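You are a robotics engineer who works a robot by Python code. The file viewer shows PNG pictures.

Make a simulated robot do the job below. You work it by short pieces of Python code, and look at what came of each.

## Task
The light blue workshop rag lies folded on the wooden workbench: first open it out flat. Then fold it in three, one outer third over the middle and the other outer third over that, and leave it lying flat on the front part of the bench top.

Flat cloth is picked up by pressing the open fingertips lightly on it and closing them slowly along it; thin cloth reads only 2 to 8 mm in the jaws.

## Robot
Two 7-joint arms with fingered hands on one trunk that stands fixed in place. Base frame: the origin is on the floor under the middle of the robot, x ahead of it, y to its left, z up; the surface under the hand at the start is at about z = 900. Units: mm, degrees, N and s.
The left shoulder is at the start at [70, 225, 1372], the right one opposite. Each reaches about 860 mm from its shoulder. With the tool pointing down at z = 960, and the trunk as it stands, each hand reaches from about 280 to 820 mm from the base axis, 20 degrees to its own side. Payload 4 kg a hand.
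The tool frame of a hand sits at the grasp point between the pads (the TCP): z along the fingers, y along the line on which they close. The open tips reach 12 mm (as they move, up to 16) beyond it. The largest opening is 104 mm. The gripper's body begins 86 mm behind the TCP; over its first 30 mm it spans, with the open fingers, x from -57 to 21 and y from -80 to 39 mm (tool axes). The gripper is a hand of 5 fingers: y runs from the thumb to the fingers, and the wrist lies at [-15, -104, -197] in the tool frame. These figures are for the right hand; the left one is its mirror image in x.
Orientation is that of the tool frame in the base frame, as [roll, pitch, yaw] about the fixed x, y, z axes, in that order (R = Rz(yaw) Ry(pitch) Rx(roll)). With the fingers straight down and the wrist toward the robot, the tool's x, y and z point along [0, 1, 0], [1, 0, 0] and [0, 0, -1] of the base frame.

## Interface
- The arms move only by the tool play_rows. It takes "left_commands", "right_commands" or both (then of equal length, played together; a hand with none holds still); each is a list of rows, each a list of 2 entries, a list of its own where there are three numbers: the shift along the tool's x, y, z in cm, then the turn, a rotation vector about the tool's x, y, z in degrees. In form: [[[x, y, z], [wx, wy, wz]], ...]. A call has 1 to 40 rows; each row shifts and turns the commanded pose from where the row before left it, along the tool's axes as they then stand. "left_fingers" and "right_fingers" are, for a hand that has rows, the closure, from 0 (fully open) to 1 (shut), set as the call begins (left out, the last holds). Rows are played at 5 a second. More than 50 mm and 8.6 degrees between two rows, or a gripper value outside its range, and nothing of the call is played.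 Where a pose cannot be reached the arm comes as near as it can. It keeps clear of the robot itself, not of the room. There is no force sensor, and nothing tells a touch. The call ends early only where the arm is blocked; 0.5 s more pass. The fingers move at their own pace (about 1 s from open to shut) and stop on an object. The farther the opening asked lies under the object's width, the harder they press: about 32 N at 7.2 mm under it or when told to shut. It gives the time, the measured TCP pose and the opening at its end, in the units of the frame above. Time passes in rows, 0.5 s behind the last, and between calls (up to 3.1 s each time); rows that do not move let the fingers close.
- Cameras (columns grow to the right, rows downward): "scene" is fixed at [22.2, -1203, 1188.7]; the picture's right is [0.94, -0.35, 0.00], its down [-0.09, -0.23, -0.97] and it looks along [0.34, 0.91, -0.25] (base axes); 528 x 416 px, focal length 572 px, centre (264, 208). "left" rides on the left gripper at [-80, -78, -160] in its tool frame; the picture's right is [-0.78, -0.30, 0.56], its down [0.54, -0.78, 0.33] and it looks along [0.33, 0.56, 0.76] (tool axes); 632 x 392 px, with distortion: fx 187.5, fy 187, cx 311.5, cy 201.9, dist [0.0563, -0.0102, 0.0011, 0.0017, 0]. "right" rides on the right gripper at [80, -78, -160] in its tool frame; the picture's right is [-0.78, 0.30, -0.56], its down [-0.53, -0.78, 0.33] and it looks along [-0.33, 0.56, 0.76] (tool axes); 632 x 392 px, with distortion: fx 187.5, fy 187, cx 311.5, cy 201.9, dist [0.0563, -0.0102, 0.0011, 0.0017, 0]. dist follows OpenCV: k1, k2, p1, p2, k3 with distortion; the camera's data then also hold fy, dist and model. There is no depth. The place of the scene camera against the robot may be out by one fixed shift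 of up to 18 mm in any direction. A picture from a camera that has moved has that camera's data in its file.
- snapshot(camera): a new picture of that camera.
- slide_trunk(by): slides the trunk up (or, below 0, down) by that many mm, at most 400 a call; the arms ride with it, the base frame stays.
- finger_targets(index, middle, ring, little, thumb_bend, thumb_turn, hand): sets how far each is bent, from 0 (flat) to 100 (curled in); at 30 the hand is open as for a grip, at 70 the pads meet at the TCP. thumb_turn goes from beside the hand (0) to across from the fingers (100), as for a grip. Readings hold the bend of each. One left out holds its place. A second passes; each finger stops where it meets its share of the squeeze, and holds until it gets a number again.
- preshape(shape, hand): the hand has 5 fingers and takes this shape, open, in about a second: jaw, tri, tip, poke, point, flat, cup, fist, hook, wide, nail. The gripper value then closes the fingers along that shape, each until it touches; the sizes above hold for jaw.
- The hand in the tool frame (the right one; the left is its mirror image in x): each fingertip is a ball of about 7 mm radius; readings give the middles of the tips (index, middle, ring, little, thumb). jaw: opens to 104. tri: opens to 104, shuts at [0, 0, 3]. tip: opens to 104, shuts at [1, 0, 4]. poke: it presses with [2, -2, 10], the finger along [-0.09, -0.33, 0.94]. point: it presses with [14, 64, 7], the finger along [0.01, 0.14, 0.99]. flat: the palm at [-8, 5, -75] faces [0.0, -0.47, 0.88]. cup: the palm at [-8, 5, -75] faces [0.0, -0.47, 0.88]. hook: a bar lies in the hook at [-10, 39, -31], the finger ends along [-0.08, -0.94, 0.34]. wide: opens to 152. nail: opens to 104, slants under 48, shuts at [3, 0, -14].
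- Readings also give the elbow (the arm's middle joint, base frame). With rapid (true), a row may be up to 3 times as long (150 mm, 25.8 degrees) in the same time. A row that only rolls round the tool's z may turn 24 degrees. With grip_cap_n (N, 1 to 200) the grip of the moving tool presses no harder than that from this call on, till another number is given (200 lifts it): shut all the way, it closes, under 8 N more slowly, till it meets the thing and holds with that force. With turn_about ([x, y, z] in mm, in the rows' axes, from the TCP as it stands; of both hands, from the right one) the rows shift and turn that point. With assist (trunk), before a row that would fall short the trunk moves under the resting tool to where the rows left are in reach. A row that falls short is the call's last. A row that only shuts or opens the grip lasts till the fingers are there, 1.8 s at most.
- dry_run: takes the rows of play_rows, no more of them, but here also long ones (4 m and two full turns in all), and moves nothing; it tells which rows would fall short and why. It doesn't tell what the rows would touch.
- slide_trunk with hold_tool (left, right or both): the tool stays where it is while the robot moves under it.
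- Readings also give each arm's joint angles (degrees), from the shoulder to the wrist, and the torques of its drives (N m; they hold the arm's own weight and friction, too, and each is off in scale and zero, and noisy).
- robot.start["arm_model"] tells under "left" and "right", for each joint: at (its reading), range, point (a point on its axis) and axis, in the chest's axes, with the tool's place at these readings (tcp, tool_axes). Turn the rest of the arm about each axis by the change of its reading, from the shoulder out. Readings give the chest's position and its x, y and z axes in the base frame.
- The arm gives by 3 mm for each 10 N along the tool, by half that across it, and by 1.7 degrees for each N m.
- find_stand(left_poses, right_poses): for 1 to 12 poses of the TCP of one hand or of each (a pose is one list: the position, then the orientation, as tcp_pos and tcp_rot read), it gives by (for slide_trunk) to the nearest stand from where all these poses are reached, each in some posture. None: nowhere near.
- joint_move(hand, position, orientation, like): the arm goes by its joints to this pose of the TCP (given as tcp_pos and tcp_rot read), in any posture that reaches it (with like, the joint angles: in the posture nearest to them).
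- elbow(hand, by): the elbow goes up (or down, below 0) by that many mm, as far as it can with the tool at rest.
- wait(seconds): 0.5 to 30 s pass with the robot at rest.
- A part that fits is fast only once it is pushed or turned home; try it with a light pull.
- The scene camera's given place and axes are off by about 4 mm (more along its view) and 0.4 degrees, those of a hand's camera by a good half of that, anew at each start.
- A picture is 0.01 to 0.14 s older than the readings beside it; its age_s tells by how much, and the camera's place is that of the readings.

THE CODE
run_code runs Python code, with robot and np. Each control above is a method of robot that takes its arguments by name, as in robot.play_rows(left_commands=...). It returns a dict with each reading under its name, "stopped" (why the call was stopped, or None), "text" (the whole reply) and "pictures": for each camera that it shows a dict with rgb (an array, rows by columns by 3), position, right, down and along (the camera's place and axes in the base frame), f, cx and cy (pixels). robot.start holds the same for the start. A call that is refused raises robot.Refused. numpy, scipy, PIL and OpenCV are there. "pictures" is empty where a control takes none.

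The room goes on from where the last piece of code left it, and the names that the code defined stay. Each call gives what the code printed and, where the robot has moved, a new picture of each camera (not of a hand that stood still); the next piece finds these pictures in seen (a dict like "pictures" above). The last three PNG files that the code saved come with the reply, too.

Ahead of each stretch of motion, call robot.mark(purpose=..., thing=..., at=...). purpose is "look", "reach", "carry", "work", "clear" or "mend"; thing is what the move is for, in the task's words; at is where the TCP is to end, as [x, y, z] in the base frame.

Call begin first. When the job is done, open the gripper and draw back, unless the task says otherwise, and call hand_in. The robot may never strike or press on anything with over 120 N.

Request:
begin()

```text
The code runs in /workdir/runs/start0.
clock: 0.0
left_tcp_pos: [477.5, -67.9, 1137.0]
left_tcp_rot: [180.0, 0.0, 90.0]
left_grip_width: 103.5
left_shape: jaw
left_bend: [30.0, 30.0, 30.0, 30.0, 30.0, 97.0]
left_fingertips: [[-5.7, 57.5, 2.9], [11.3, 59.1, 3.6], [27.4, 59.4, -0.1], [42.8, 56.7, -18.5], [-0.2, -58.6, 1.7]]
left_joint angles: [63.6, 6.1, -71.8, 107.2, 28.6, -108.1, 79.2]
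left_joint torques: [15.33, -3.0, 5.06, 2.43, -0.79, -0.17, -0.01]
left_elbow: [370.3, 242.3, 1232.5]
right_tcp_pos: [304.3, -359.3, 1035.3]
right_tcp_rot: [-179.9, 0.1, 90.0]
right_grip_width: 103.2
right_shape: jaw
right_bend: [30.0, 30.0, 30.0, 30.0, 30.0, 97.0]
right_fingertips: [[6.1, 58.3, 2.7], [-10.2, 58.4, 3.8], [-28.1, 58.1, -0.3], [-42.3, 57.5, -19.2], [-0.2, -59.2, 2.1]]
right_joint angles: [-38.2, 27.3, 32.1, 143.0, 39.6, -74.1, 4.9]
right_joint torques: [-1.04, 6.53, 3.73, 5.26, 0.0, 0.72, -0.19]
right_elbow: [-94.9, -385.1, 1137.3]
trunk travel left (down, up): [-867.0, 73.0]
chest position: [-1.0, -0.1, 1371.4]
chest axes: [[1.0, -0.0002, -0.0001], [0.0002, 1.0, 0.0001], [0.0001, -0.0001, 1.0]]
at 0 s; pictures: scene, right, left
```

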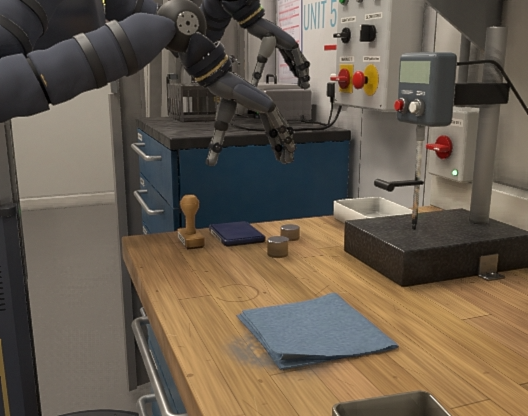

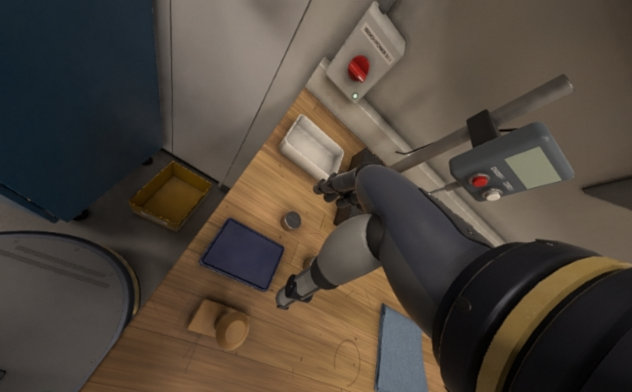

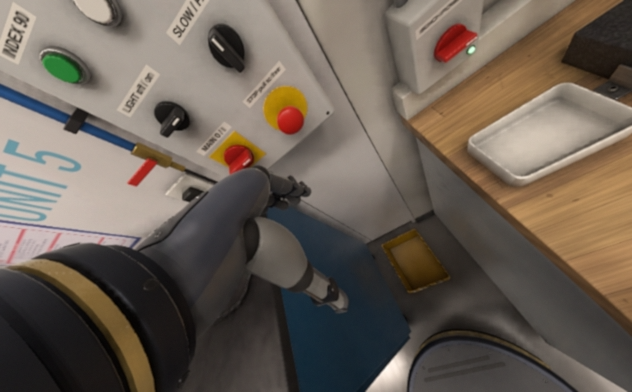

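```python
from PIL import Image
import cv2, json
S=robot.start
print(S.keys())
for k,v in S['pictures'].items():
    print(k,{a:(b if a!='rgb' else b.shape) for a,b in v.items()})
print(S['arm_model'])
def ray(P,u,v):
    f=P['f']; fy=P.get('fy',f)
    if P.get('dist') is not None:
        K=np.array([[f,0,P['cx']],[0,fy,P['cy']],[0,0,1.]])
        x,y=cv2.undistortPoints(np.array([[[u,v]]],float),K,np.array(P['dist'],float))[0,0]
    else:
        x,y=(u-P['cx'])/f,(v-P['cy'])/fy
    d=np.array(P['right'])*x+np.array(P['down'])*y+np.array(P['along'])
    return np.array(P['position'],float),d/np.linalg.norm(d)
def hit(P,u,v,z=900):
    o,d=ray(P,u,v); return o+d*(z-o[2])/d[2]
def proj(P,X):
    X=np.atleast_2d(np.array(X,float))-np.array(P['position'])
    c=np.stack([X@np.array(P['right']),X@np.array(P['down']),X@np.array(P['along'])],1)
    f=P['f']; fy=P.get('fy',f)
    x=c[:,0]/c[:,2]; y=c[:,1]/c[:,2]
    if P.get('dist') is not None:
        k1,k2,p1,p2,k3=P['dist']; r2=x*x+y*y
        rad=1+k1*r2+k2*r2**2+k3*r2**3
        x,y=x*rad+2*p1*x*y+p2*(r2+2*x*x), y*rad+p1*(r2+2*y*y)+2*p2*x*y
    return np.stack([f*x+P['cx'],fy*y+P['cy']],1)
def crop(P,box,s,name):
    im=Image.fromarray(P['rgb']).crop(box)
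    im=im.resize((im.width*s,im.height*s),Image.BICUBIC); im.save(name)
sc=S['pictures']['scene']
crop(sc,(0,0,528,416),2,'a.png')
crop(sc,(215,275,415,385),6,'b.png')
for p in [(237,313),(335,294),(399,347),(281,369),(122,237),(205,415),(333,405),(420,391),(344,250),(402,285),(528,272)]:
    print(p,hit(sc,*p).round())
```

```text
dict_keys(['stopped', 'text', 'clock', 'left_tcp_pos', 'left_tcp_rot', 'left_grip_width', 'left_shape', 'left_bend', 'left_fingertips', 'left_joint angles', 'left_joint torques', 'left_elbow', 'right_tcp_pos', 'right_tcp_rot', 'right_grip_width', 'right_shape', 'right_bend', 'right_fingertips', 'right_joint angles', 'right_joint torques', 'right_elbow', 'trunk travel left (down, up)', 'chest position', 'chest axes', 'pictures', 'arm_model'])
scene {'position': array([   22.2, -1203. ,  1188.7]), 'right': array([ 0.9368, -0.3499,  0.    ]), 'down': array([-0.0863, -0.231 , -0.9691]), 'along': array([ 0.3391,  0.9079, -0.2465]), 'f': 571.5, 'cx': 264.0, 'cy': 208.0, 'age_s': 0.032, 'rgb': (416, 528, 3)}
right {'position': array([ 228.3, -279.1, 1195.6]), 'right': array([ 0.2958, -0.7759,  0.5572]), 'down': array([-0.7772, -0.5346, -0.332 ]), 'along': array([ 0.5555, -0.3347, -0.7612]), 'f': 187.5, 'cx': 311.5, 'cy': 201.9, 'fy': 187.0, 'dist': array([ 0.0563, -0.0102,  0.0011,  0.0017,  0.    ]), 'model': 'radial', 'age_s': 0.054, 'rgb': (392, 632, 3)}
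left {'position': array([ 399.5, -149.1, 1296.7]), 'right': array([-0.2957, -0.7756, -0.5575]), 'down': array([-0.7769,  0.5349, -0.332 ]), 'along': array([ 0.5557,  0.335 , -0.7608]), 'f': 187.5, 'cx': 311.5, 'cy': 201.9, 'fy': 187.0, 'dist': array([ 0.0563, -0.0102,  0.0011,  0.0017,  0.    ]), 'model': 'radial', 'age_s': 0.045, 'rgb': (392, 632, 3)}
{'left': {'at': [63.62, 6.06, -71.83, 107.18, 28.61, -108.08, 79.23], 'range': [[-66.0, 170.0], [-23.0, 147.0], [-147.0, 147.0], [2.0, 144.0], [-164.0, 164.0], [-115.0, 115.0], [-172.0, 172.0]], 'point': [[69.8, 155.2, 0.1], [69.8, 225.2, 0.0], [158.0, 235.6, -43.7], [368.4, 241.1, -141.0], [382.3, 144.9, -112.9], [372.8, -52.0, -38.0], [405.9, -52.0, -82.0]], 'axis': [[0.0, -1.0, 0.0001], [0.4442, 0.0001, 0.8959], [-0.8909, -0.1054, 0.4417], [-0.3926, -0.3102, -0.8658], [0.045, 0.9338, -0.3549], [-0.7845, -0.1869, -0.5912], [-0.6019, 0.0002, 0.7986]], 'slides': [False, False, False, False, False, False, False], 'tcp': [477.3, -67.0, -235.3], 'tool_axes': [[0.0001, 1.0, -0.0001], [1.0, -0.0001, 0.0001], [0.0001, -0.0001, -1.0]]}, 'right': {'at': [-38.22, 27.29, 32.06, 143.03, 39.55, -74.08, 4.93], 'range': [[-66.0, 170.0], [-23.0, 147.0], [-147.0, 147.0], [2.0, 144.0], [-164.0, 164.0], [-115.0, 115.0], [-172.0, 172.0]], 'point': [[69.8, -154.8, 0.1], [69.8, -224.8, 0.1], [15.4, -270.2, -69.0], [-95.3, -385.6, -236.9], [3.4, -390.4, -215.2], [199.5, -373.0, -139.8], [232.6, -373.0, -183.7]], 'axis': [[0.0, -1.0, 0.0001], [-0.7857, 0.0001, 0.6186], [-0.5498, -0.4586, -0.6982], [-0.1767, -0.753, 0.6338], [0.9302, 0.0826, 0.3576], [0.0685, -0.9963, 0.0519], [0.6019, -0.0002, -0.7986]], 'slides': [False, False, False, False, False, False, False], 'tcp': [304.0, -358.1, -337.1], 'tool_axes': [[0.0001, 1.0, -0.0002], [1.0, -0.0001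, 0.0001], [0.0001, -0.0002, -1.0]]}}
(237, 313) [ 212. -603.  900.]
(335, 294) [ 348. -592.  900.]
(399, 347) [ 345. -743.  900.]
(281, 369) [ 213. -740.  900.]
(122, 237) [ 122. -243.  900.]
(205, 415) [ 124. -787.  900.]
(333, 405) [ 232. -812.  900.]
(420, 391) [ 316. -820.  900.]
(344, 250) [ 444. -438.  900.]
(402, 285) [ 446. -596.  900.]
(528, 272) [ 642. -617.  900.]
at 0 s; pictures: a.png, b.png
```

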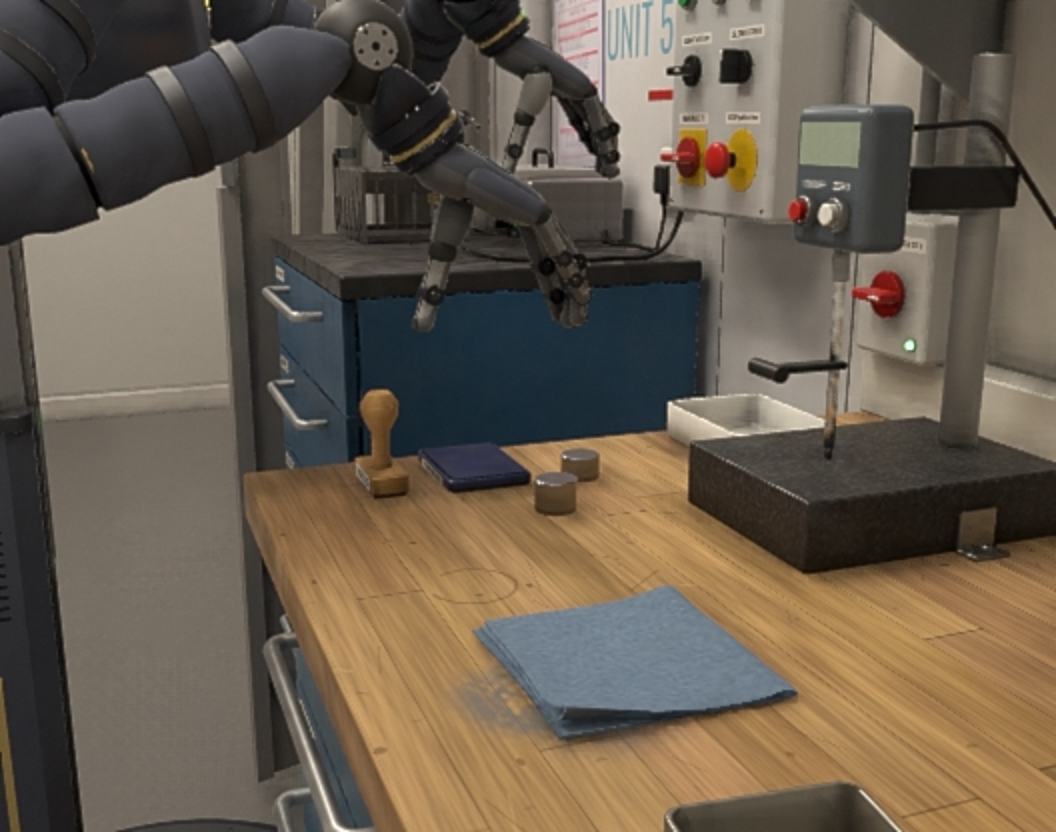

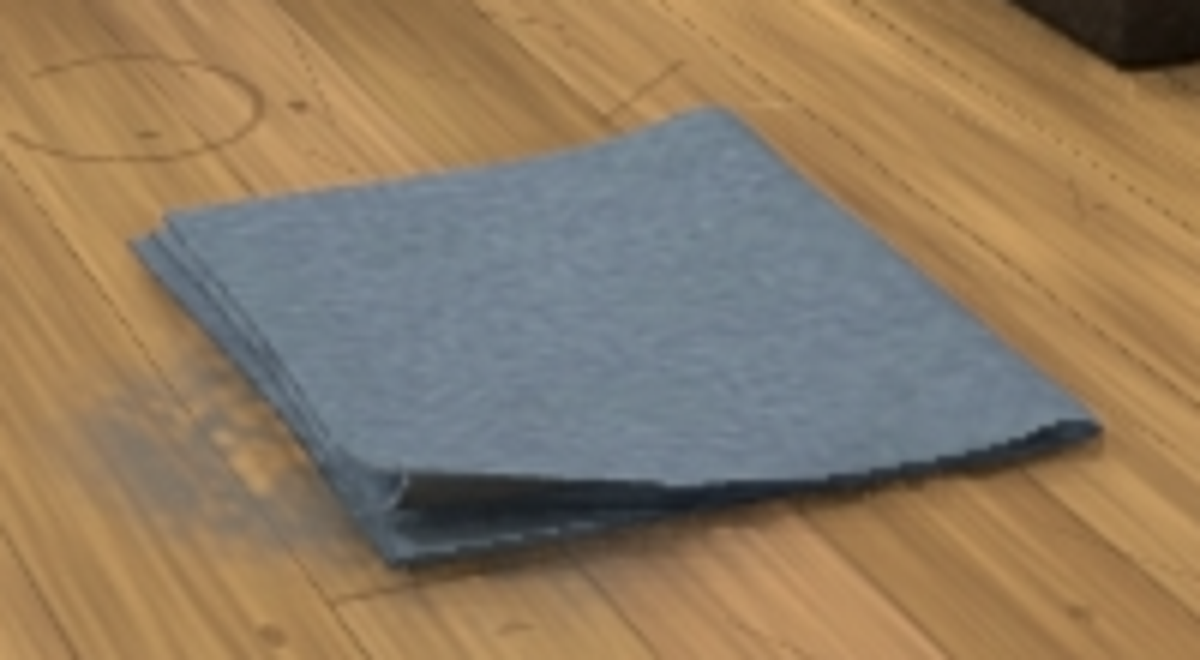

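```python
rc=S['pictures']['right']
crop(rc,(160,180,480,392),4,'a.png')
crop(rc,(360,290,450,392),9,'b.png')
def topdown(P,x0,x1,y0,y1,z=900,s=2,name='t.png',grid=50):
    # picture: up = +x, left = +y
    xs=np.arange(x1,x0,-1/s); ys=np.arange(y1,y0,-1/s)
    X,Y=np.meshgrid(xs,ys,indexing='ij')
    pts=np.stack([X.ravel(),Y.ravel(),np.full(X.size,z)],1)
    uv=proj(P,pts).astype(np.float32)
    front=((pts-P['position'])@P['along'])>0.35*np.linalg.norm(pts-P['position'],axis=1)
    uv[~front]=-10
    im=cv2.remap(P['rgb'],uv[:,0].reshape(X.shape),uv[:,1].reshape(X.shape),cv2.INTER_CUBIC)
    im=np.ascontiguousarray(im)
    if grid:
        ov=im.copy()
        for x in np.arange(np.ceil(x0/grid)*grid,x1,grid):
            r=int((x1-x)*s); cv2.line(ov,(0,r),(im.shape[1],r),(255,255,255),1); cv2.putText(im,str(int(x)),(2,r-2),0,0.45,(255,255,0),1);cv2.putText(ov,str(int(x)),(2,r-2),0,0.45,(255,255,0),1)
        for y in np.arange(np.ceil(y0/grid)*grid,y1,grid):
            c=int((y1-y)*s); cv2.line(ov,(c,0),(c,im.shape[0]),(255,255,255),1); cv2.putText(im,str(int(y)),(c+2,12),0,0.45,(255,255,0),1);cv2.putText(ov,str(int(y)),(c+2,12),0,0.45,(255,255,0),1)
        im=cv2.addWeighted(im,0.7,ov,0.3,0)
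    if name: Image.fromarray(im).save(name)
    return im
a=topdown(sc,80,700,-900,-200,s=1.2,name=None); b=topdown(rc,80,700,-900,-200,s=1.2,name=None)
Image.fromarray(np.hstack([a,b])).save('c.png')
```

```text
at 0 s; pictures: a.png, b.png, c.png
```

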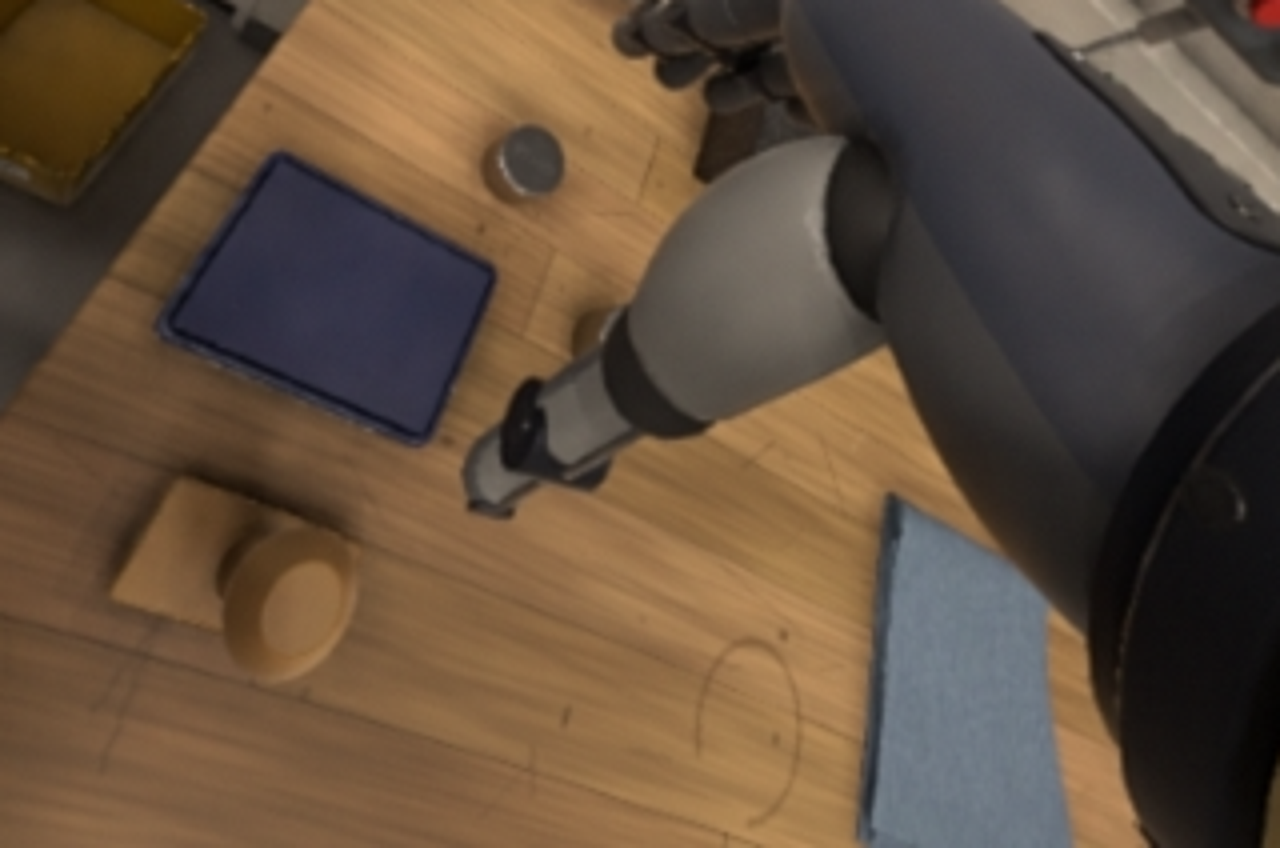

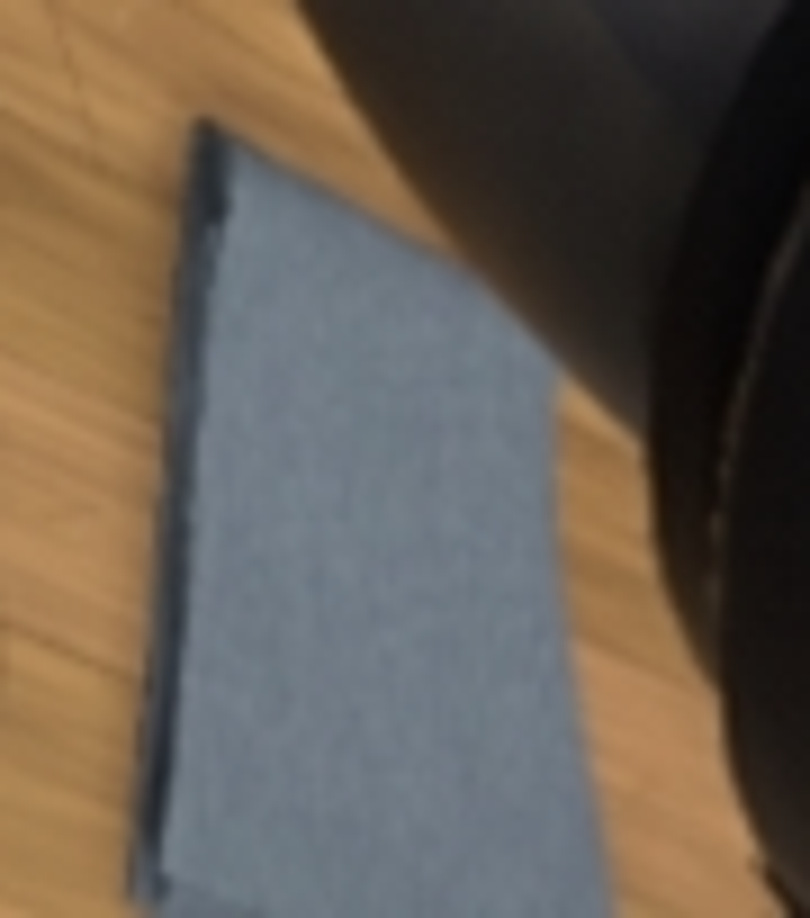

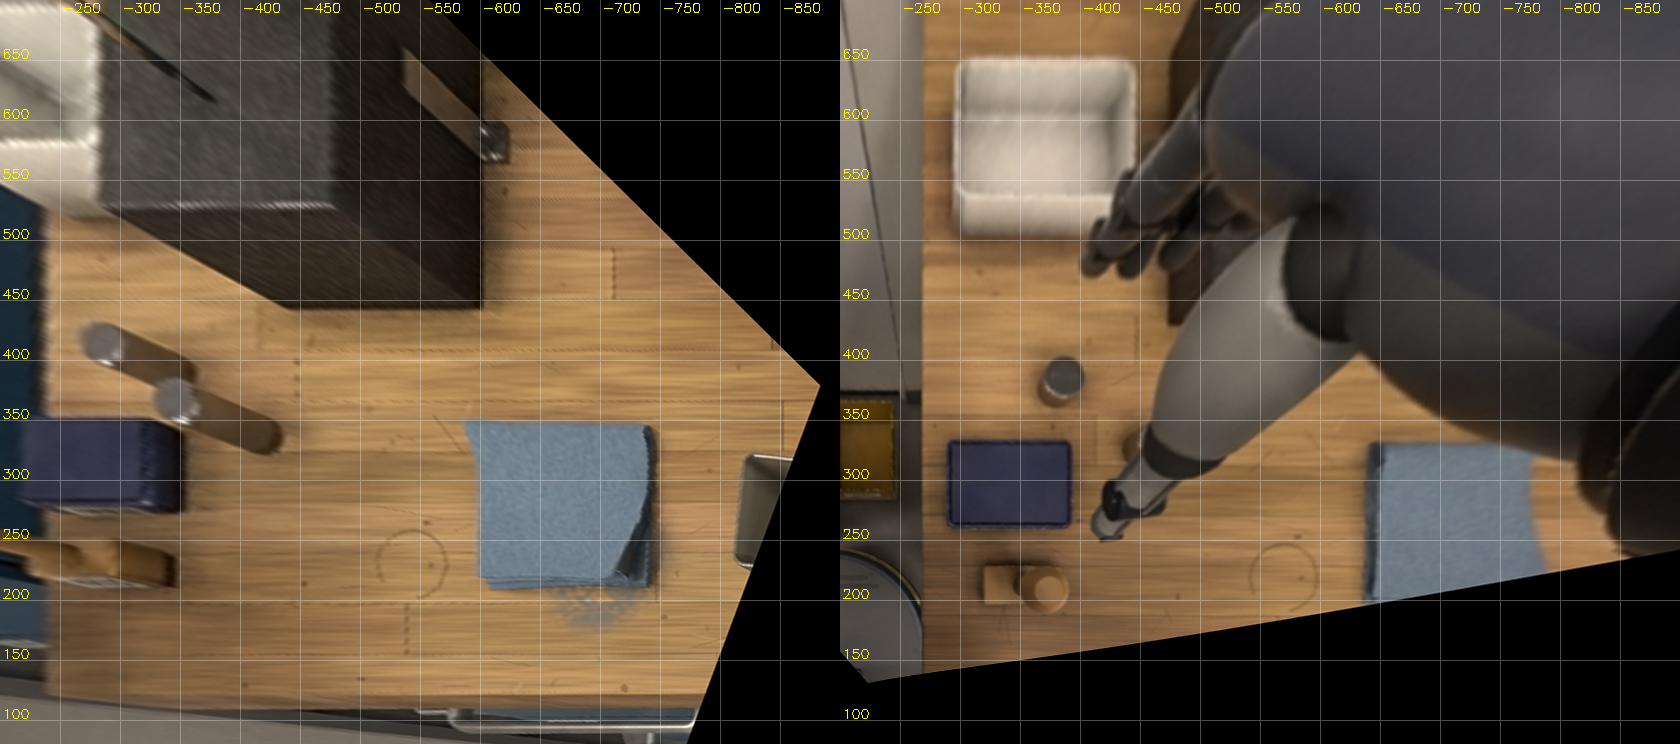

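```python
def crop2(P,box,s,name,gain=1.0,gamma=1.0):
    im=Image.fromarray(P['rgb']).crop(box)
    im=im.resize((im.width*s,im.height*s),Image.LANCZOS)
    a=np.clip((np.asarray(im)/255.)**gamma*gain,0,1)
    Image.fromarray((a*255).astype(np.uint8)).save(name)
crop2(sc,(230,300,340,376),13,'a.png',1.3,0.8)
crop2(sc,(320,325,410,370),14,'b.png',1.3,0.7)
lc=S['pictures']['left']
ims=[]
for z in (908,):
    ims.append(np.hstack([topdown(P,400,760,-480,-220,z=z,s=2,name=None) for P in (rc,lc)]))
Image.fromarray(np.vstack(ims)).save('c.png')
```

```text
at 0 s; pictures: a.png, b.png, c.png
```

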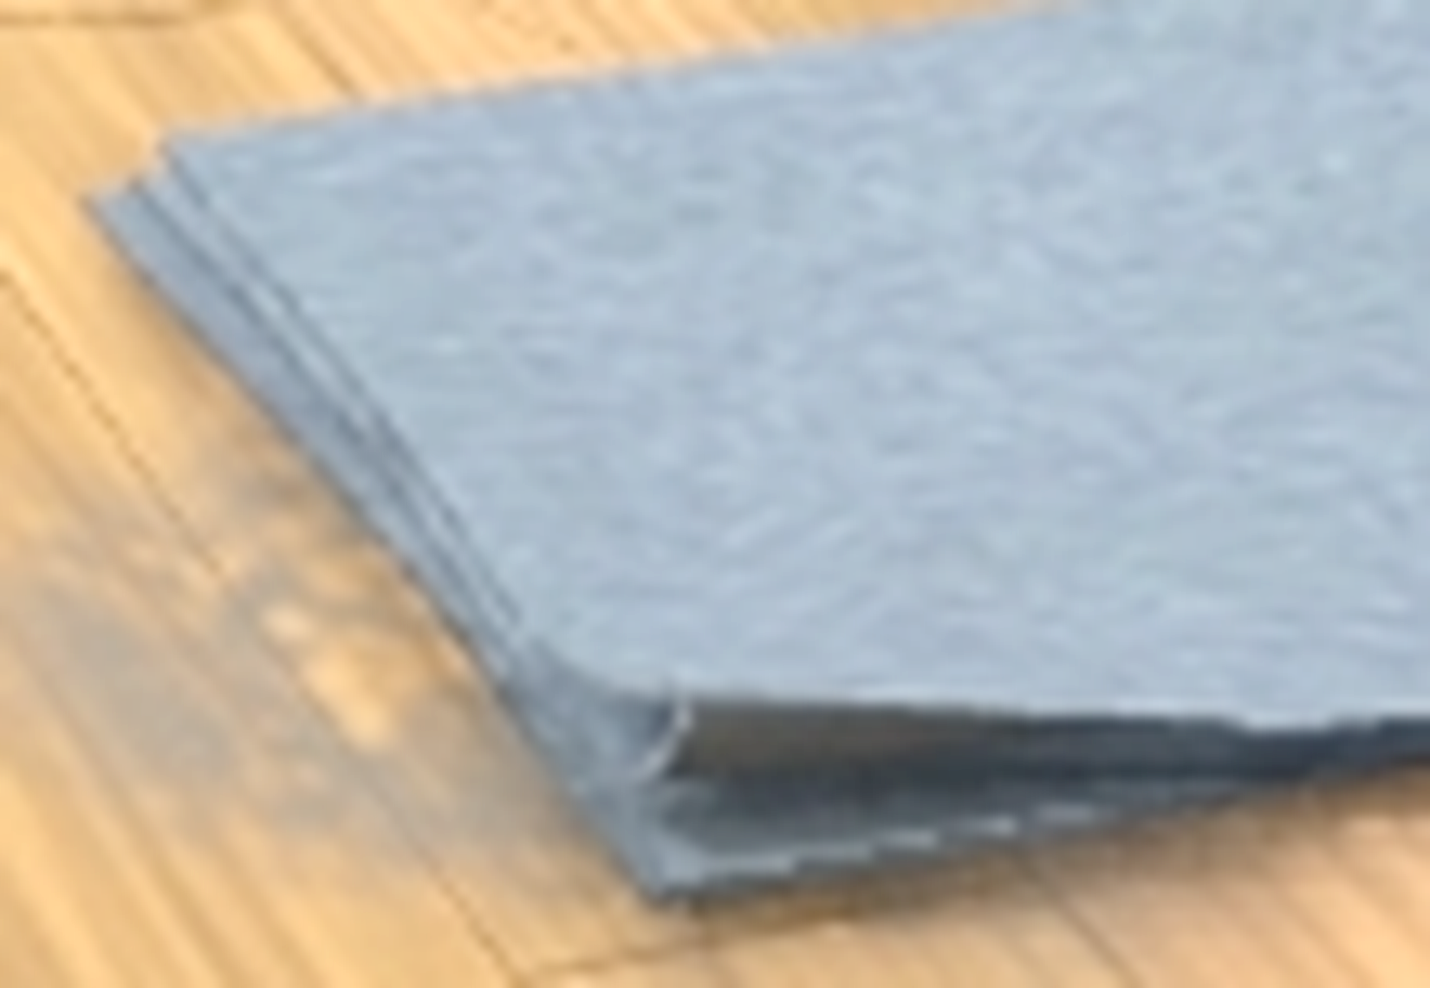

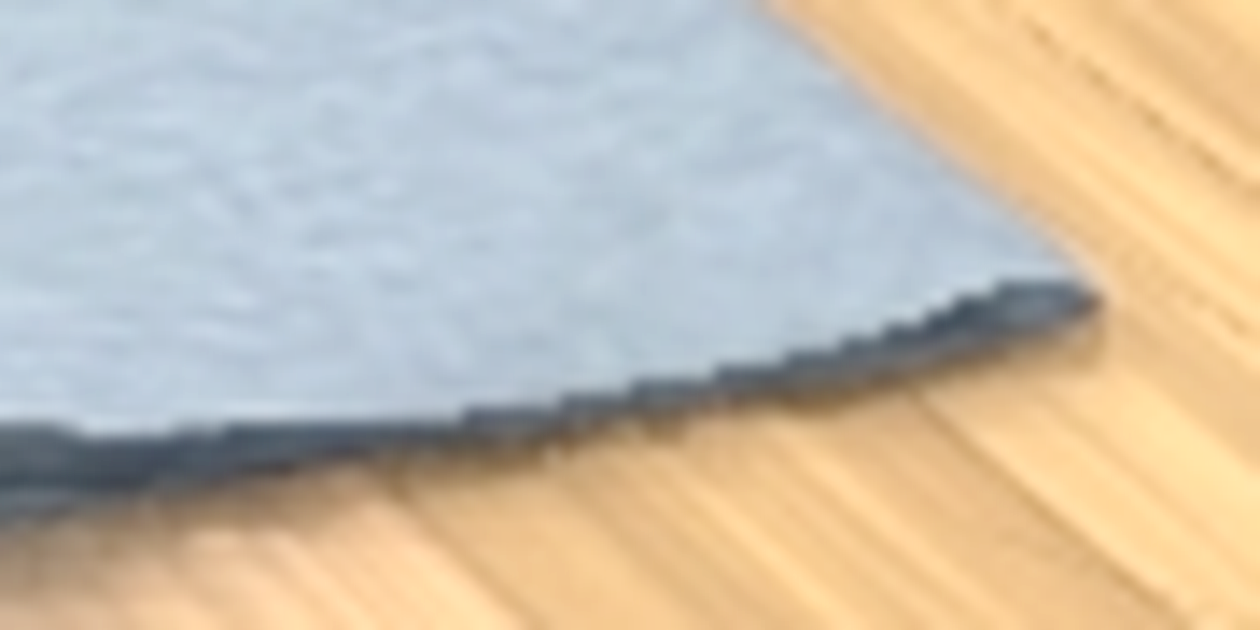

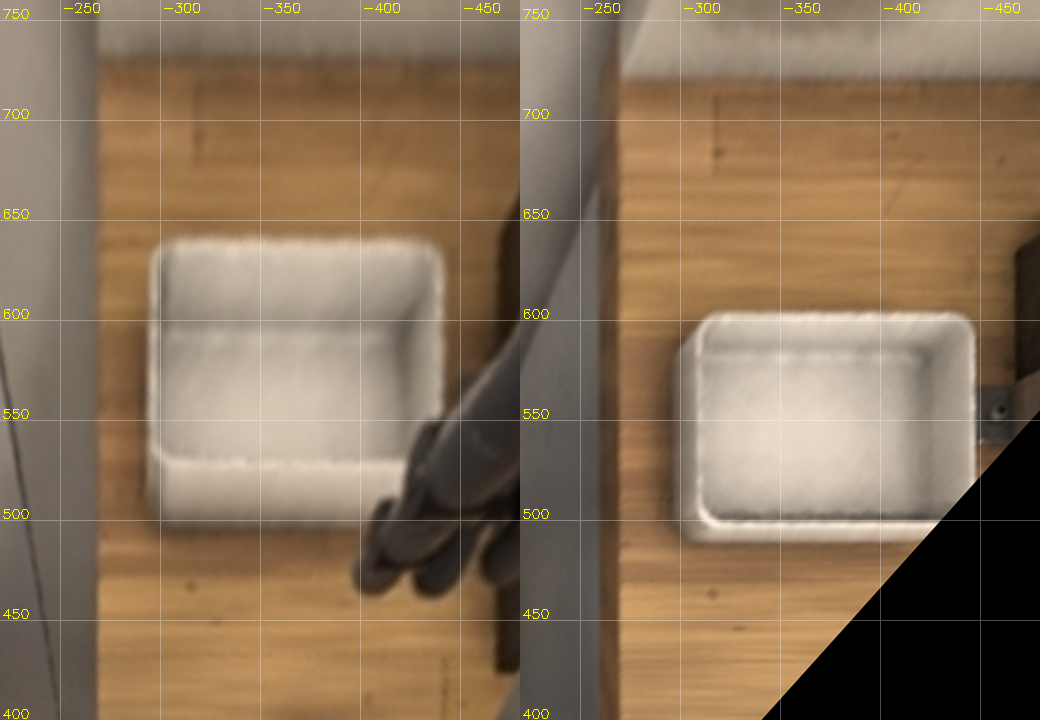

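```python
import time, shutil, os
print(os.cpu_count())
from scipy.spatial.transform import Rotation as Rot, Slerp
from scipy.interpolate import CubicSpline, PchipInterpolator
def RPY(r): return Rot.from_euler('xyz',r,degrees=True)
def ori(yaw,tilt=0,side=0):
    # fingers down at this yaw; tilt>0: finger direction leans toward tool +y (wrist lower, behind thumb); side: about tool y
    return RPY([180,0,yaw])*Rot.from_rotvec(np.radians([-tilt,0,0]))*Rot.from_rotvec(np.radians([0,side,0]))
cmd={'p':np.array(S['right_tcp_pos'],float),'R':RPY([180,0,90])}
def rows_from(poses,p=None,R=None):
    p=cmd['p'].copy() if p is None else p; R=cmd['R'] if R is None else R
    rows=[]
    for q,Q in poses:
        q=np.array(q,float)
        rows.append([(R.inv().apply(q-p)/10).tolist(),np.degrees((R.inv()*Q).as_rotvec()).tolist()])
        p,R=q,Q
    return rows
def path(way,v=40,w=7,ease=True,p=None,R=None):
    # way: list of (pos,Rot); smooth curve; v mm/row, w deg/row at the fastest
    P=[cmd['p'] if p is None else np.array(p,float)]+[np.array(a,float) for a,_ in way]; Rs=[cmd['R'] if R is None else R]+[b for _,b in way]
    d=[max(np.linalg.norm(P[i+1]-P[i])/v,np.degrees((Rs[i].inv()*Rs[i+1]).magnitude())/w,1e-3) for i in range(len(way))]
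    t=np.r_[0,np.cumsum(d)]
    f=PchipInterpolator(t,np.array(P)); sl=Slerp(t,Rot.concatenate(Rs))
    n=int(np.ceil(t[-1]+(1.5 if ease else 0)))
    while True:
        wts=np.ones(n)
        if ease and n>=3:
            wts[0]=wts[-1]=0.45
            if n>=6: wts[1]=wts[-2]=0.85
        s=np.clip(np.cumsum(wts)/wts.sum()*t[-1],0,t[-1])
        poses=[(f(x),sl(x)) for x in s]
        r=rows_from(poses,P[0],Rs[0])
        if max(np.linalg.norm(a[0]) for a in r)<4.9 and max(np.linalg.norm(a[1]) for a in r)<8.5: return poses
        n+=1
last=S
log=[]
def show(r):
    print('t',r['clock'],'stopped',r['stopped'],'tcp',r['right_tcp_pos'],r['right_tcp_rot'],'w',r['right_grip_width'],'cmd',cmd['p'].round(1))
    print('  joints',r['right_joint angles'],'elbow',r['right_elbow'],'chest',r['chest position'])
    print('  torq',r['right_joint torques'],'bend',r['right_bend'])
    print('  tips(base)',tips(r).round(1).tolist())
def tips(r): return RPY(r['right_tcp_rot']).apply(np.array(r['right_fingertips']))+np.array(r['right_tcp_pos'])
def play(poses,fingers=None,quiet=False,**kw):
    global last
    rows=rows_from(poses)
    if fingers is not None: kw['right_fingers']=fingers
    r=robot.play_rows(right_commands=rows,**kw)
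    cmd['p']=np.array(poses[-1][0],float); cmd['R']=poses[-1][1]
    last=r; log.append(r)
    if not quiet: show(r)
    return r
def dry(poses):
    rows=rows_from(poses)
    print(robot.dry_run(right_commands=rows)['text'])
dry(path([((225,-680,1000),ori(90))]))
dry([((225,-680,1000),ori(90)),((225,-710,920),ori(90)),((330,-690,1040),ori(90,-10)),((440,-690,930),ori(90,-30))])
dry([((225,-680,1000),ori(90)),((225,-710,920),ori(90,25))])
dry([((225,-680,1000),ori(0)),((225,-740,920),ori(0)),((440,-740,920),ori(0)),((440,-800,920),ori(0))])
dry([((225,-680,1000),ori(-30)),((225,-700,920),ori(-90)),((440,-700,920),ori(-90))])
```

```text
2
every row is in reach
right fingertips at the last pose, as now bent (base frame): [[283.0, -673.0, 997.0], [284.0, -690.0, 996.0], [284.0, -707.0, 1000.0], [282.0, -722.0, 1019.0], [166.0, -679.0, 998.0]]
right hand would fall short: row 4 (row 4: joint 4 at its end (1 is at the shoulder); short by 8.0 mm and 1.0 degrees; the last pose is in reach with the trunk moved by -50.0 mm; with assist the robot looks for a place from which the rows are in reach)
right fingertips at the last pose, as now bent (base frame): [[488.0, -683.0, 898.0], [489.0, -700.0, 897.0], [491.0, -717.0, 901.0], [499.0, -732.0, 918.0], [388.0, -689.0, 958.0]]
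every row is in reach
right fingertips at the last pose, as now bent (base frame): [[279.0, -703.0, 942.0], [280.0, -720.0, 941.0], [278.0, -737.0, 945.0], [268.0, -752.0, 961.0], [172.0, -709.0, 893.0]]
every row is in reach
right fingertips at the last pose, as now bent (base frame): [[446.0, -857.0, 917.0], [429.0, -858.0, 916.0], [412.0, -858.0, 920.0], [397.0, -856.0, 939.0], [440.0, -740.0, 918.0]]
right hand would fall short: row 3 (row 3: joint 4 at its end (1 is at the shoulder); short by 105.0 mm and 0.0 degrees; no clear posture reaches the last pose from here; with assist the robot looks for a place from which the rows are in reach)
right fingertips at the last pose, as now bent (base frame): [[382.0, -705.0, 917.0], [381.0, -688.0, 916.0], [381.0, -671.0, 920.0], [383.0, -656.0, 939.0], [499.0, -699.0, 918.0]]
at 0 s; pictures: scene
```

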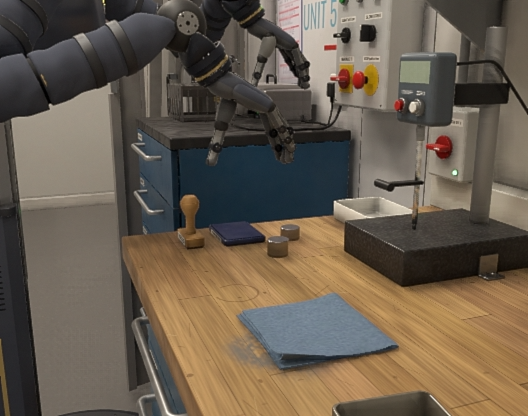

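```python
robot.mark(purpose="reach",thing="light blue workshop rag",at=[225,-715,975])
r=play(path([((262,-540,1020),ori(90)),((225,-715,975),ori(90))],v=45),fingers=0.3)
```

```text
t 2.5 stopped None tcp [225.0, -714.2, 974.9] [180.0, -0.2, 90.0] w 73.1 cmd [ 225. -715.  975.]
  joints [-37.9, 46.1, 57.8, 70.5, 86.9, -66.8, -59.7] elbow [-57.1, -477.2, 1196.6] chest [-1.1, -0.3, 1371.4]
  torq [-2.07, 14.05, 6.07, 4.27, 0.65, 0.41, -0.16] bend [42.0, 42.0, 42.0, 43.0, 43.0, 99.0]
  tips(base) [[268.8, -708.9, 970.9], [269.2, -724.9, 971.0], [268.8, -740.8, 974.6], [269.4, -756.8, 987.9], [180.7, -713.9, 971.8]]
at 2 s; pictures: scene, right
```

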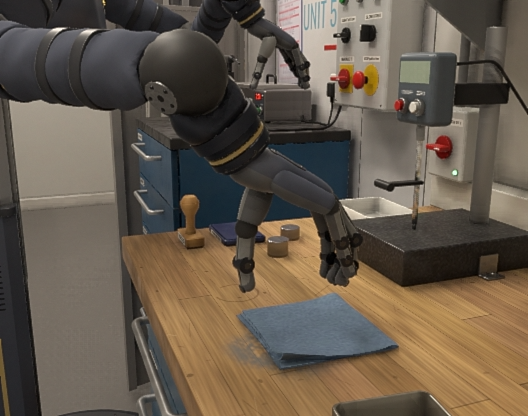

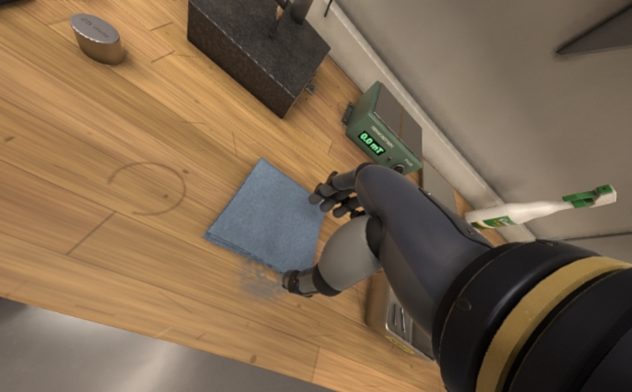

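```python
h1=seen['right']; s1=seen['scene']
crop2(h1,(190,145,340,305),8,'a.png',1.3,0.8)
Image.fromarray(topdown(h1,80,720,-1050,-350,z=908,s=1.7,name=None)).save('b.png')
# bench height by matching the two hand pictures
def gray(im): return cv2.cvtColor(im,cv2.COLOR_RGB2GRAY).astype(np.float32)
for z in (900,904,908,912,916):
    a=gray(topdown(rc,185,290,-610,-490,z=z,s=2,name=None,grid=0)); b=gray(topdown(h1,170,305,-625,-475,z=z,s=2,name=None,grid=0))
    a=cv2.GaussianBlur(a,(0,0),1.5)-cv2.GaussianBlur(a,(0,0),8); b=cv2.GaussianBlur(b,(0,0),1.5)-cv2.GaussianBlur(b,(0,0),8)
    m=cv2.matchTemplate(b,a,cv2.TM_CCOEFF_NORMED); i=np.unravel_index(m.argmax(),m.shape)
    print(z,m.max().round(2),(np.array(i)-30)/2)
crop2(s1,(220,240,400,380),6,'c.png',1.2,0.8)
```

```text
900 0.55 [-3. -5.]
904 0.53 [-1.5  0. ]
908 0.49 [0. 5.]
912 0.46 [ 1. 10.]
916 0.44 [ 2.5 15. ]
at 2 s; pictures: a.png, b.png, c.png
```

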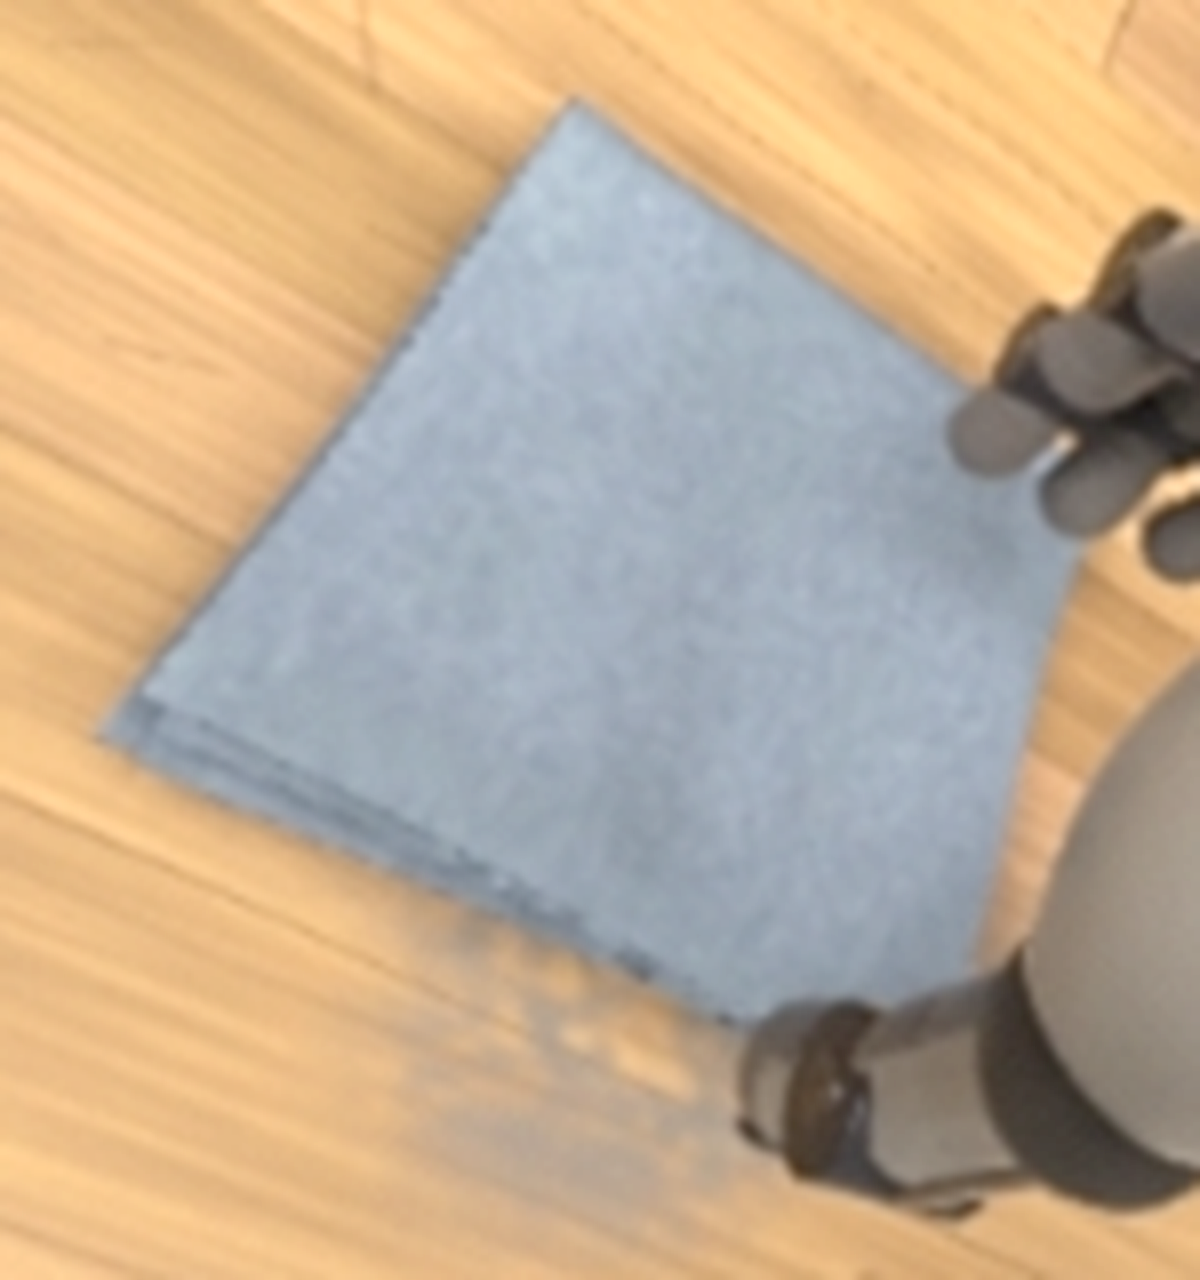

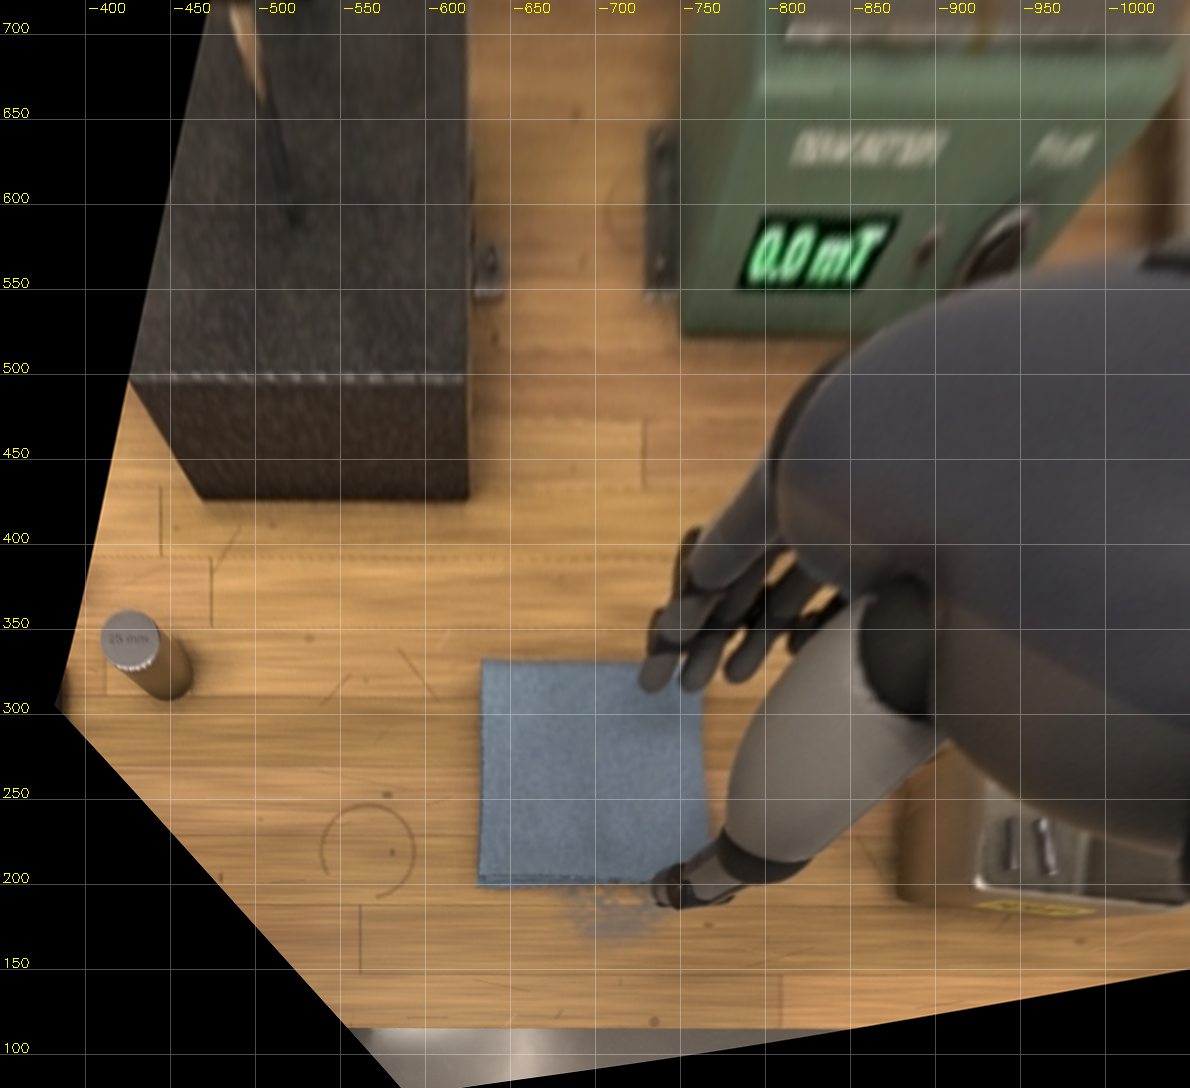

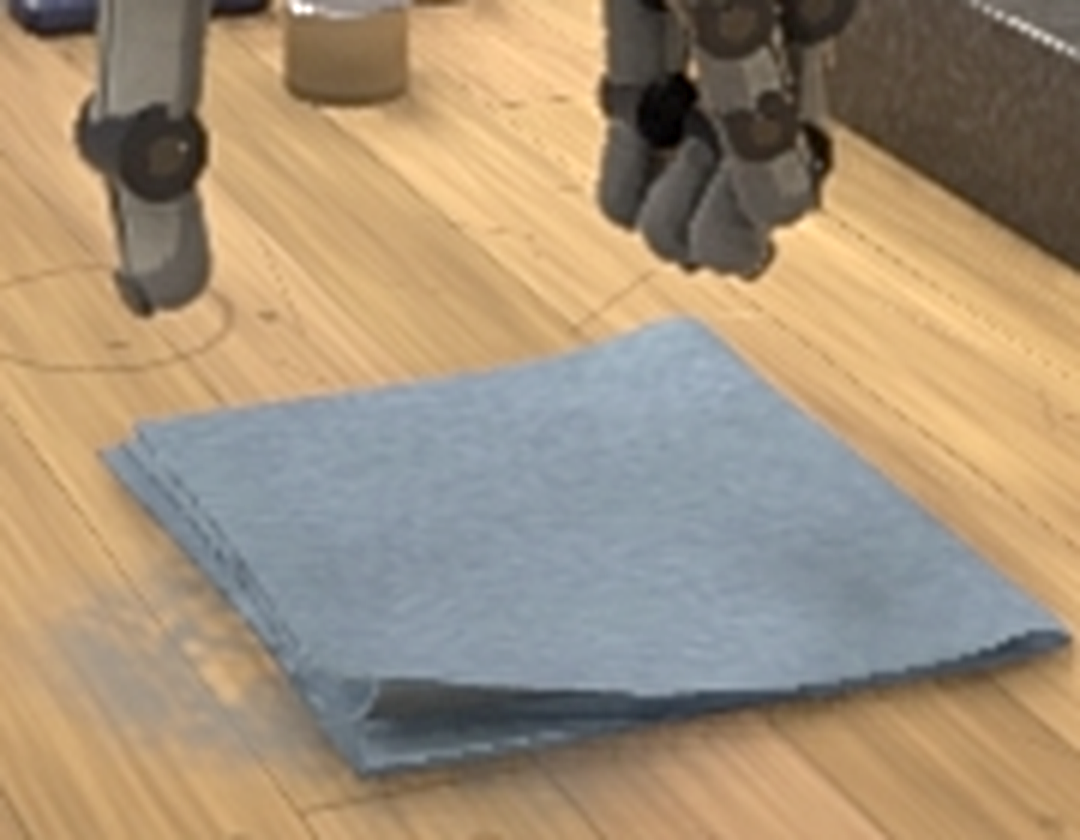

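```python
def overlay(P,pts,box,s,name=None,rad=7):
    im=Image.fromarray(P['rgb']).crop(box); im=np.array(im.resize((im.width*s,im.height*s),Image.LANCZOS))
    im=np.ascontiguousarray((np.clip((im/255.)**0.75*1.2,0,1)*255).astype(np.uint8))
    for X in np.atleast_2d(pts):
        u,v=proj(P,X)[0]; d=(X-P['position'])@P['along']
        c=(int((u+0.5-box[0])*s),int((v+0.5-box[1])*s))
        cv2.circle(im,c,max(2,int(rad*P['f']/d*s)),(255,0,0),1); cv2.circle(im,c,2,(255,0,0),-1)
    if name: Image.fromarray(im).save(name)
    return im
a=overlay(s1,tips(last),(220,230,380,310),8); b=overlay(sc,tips(S),(180,100,340,180),8)
Image.fromarray(np.vstack([a,b])).save('a.png')
a=overlay(h1,tips(last),(265,170,385,315),6); b=overlay(rc,tips(S),(265,170,385,315),6)
Image.fromarray(np.hstack([a,b])).save('b.png')
Image.fromarray(np.hstack([topdown(P,110,470,-830,-440,z=904,s=1.6,name=None) for P in (rc,h1,sc)])).save('c.png')
```

```text
at 2 s; pictures: a.png, b.png, c.png
```

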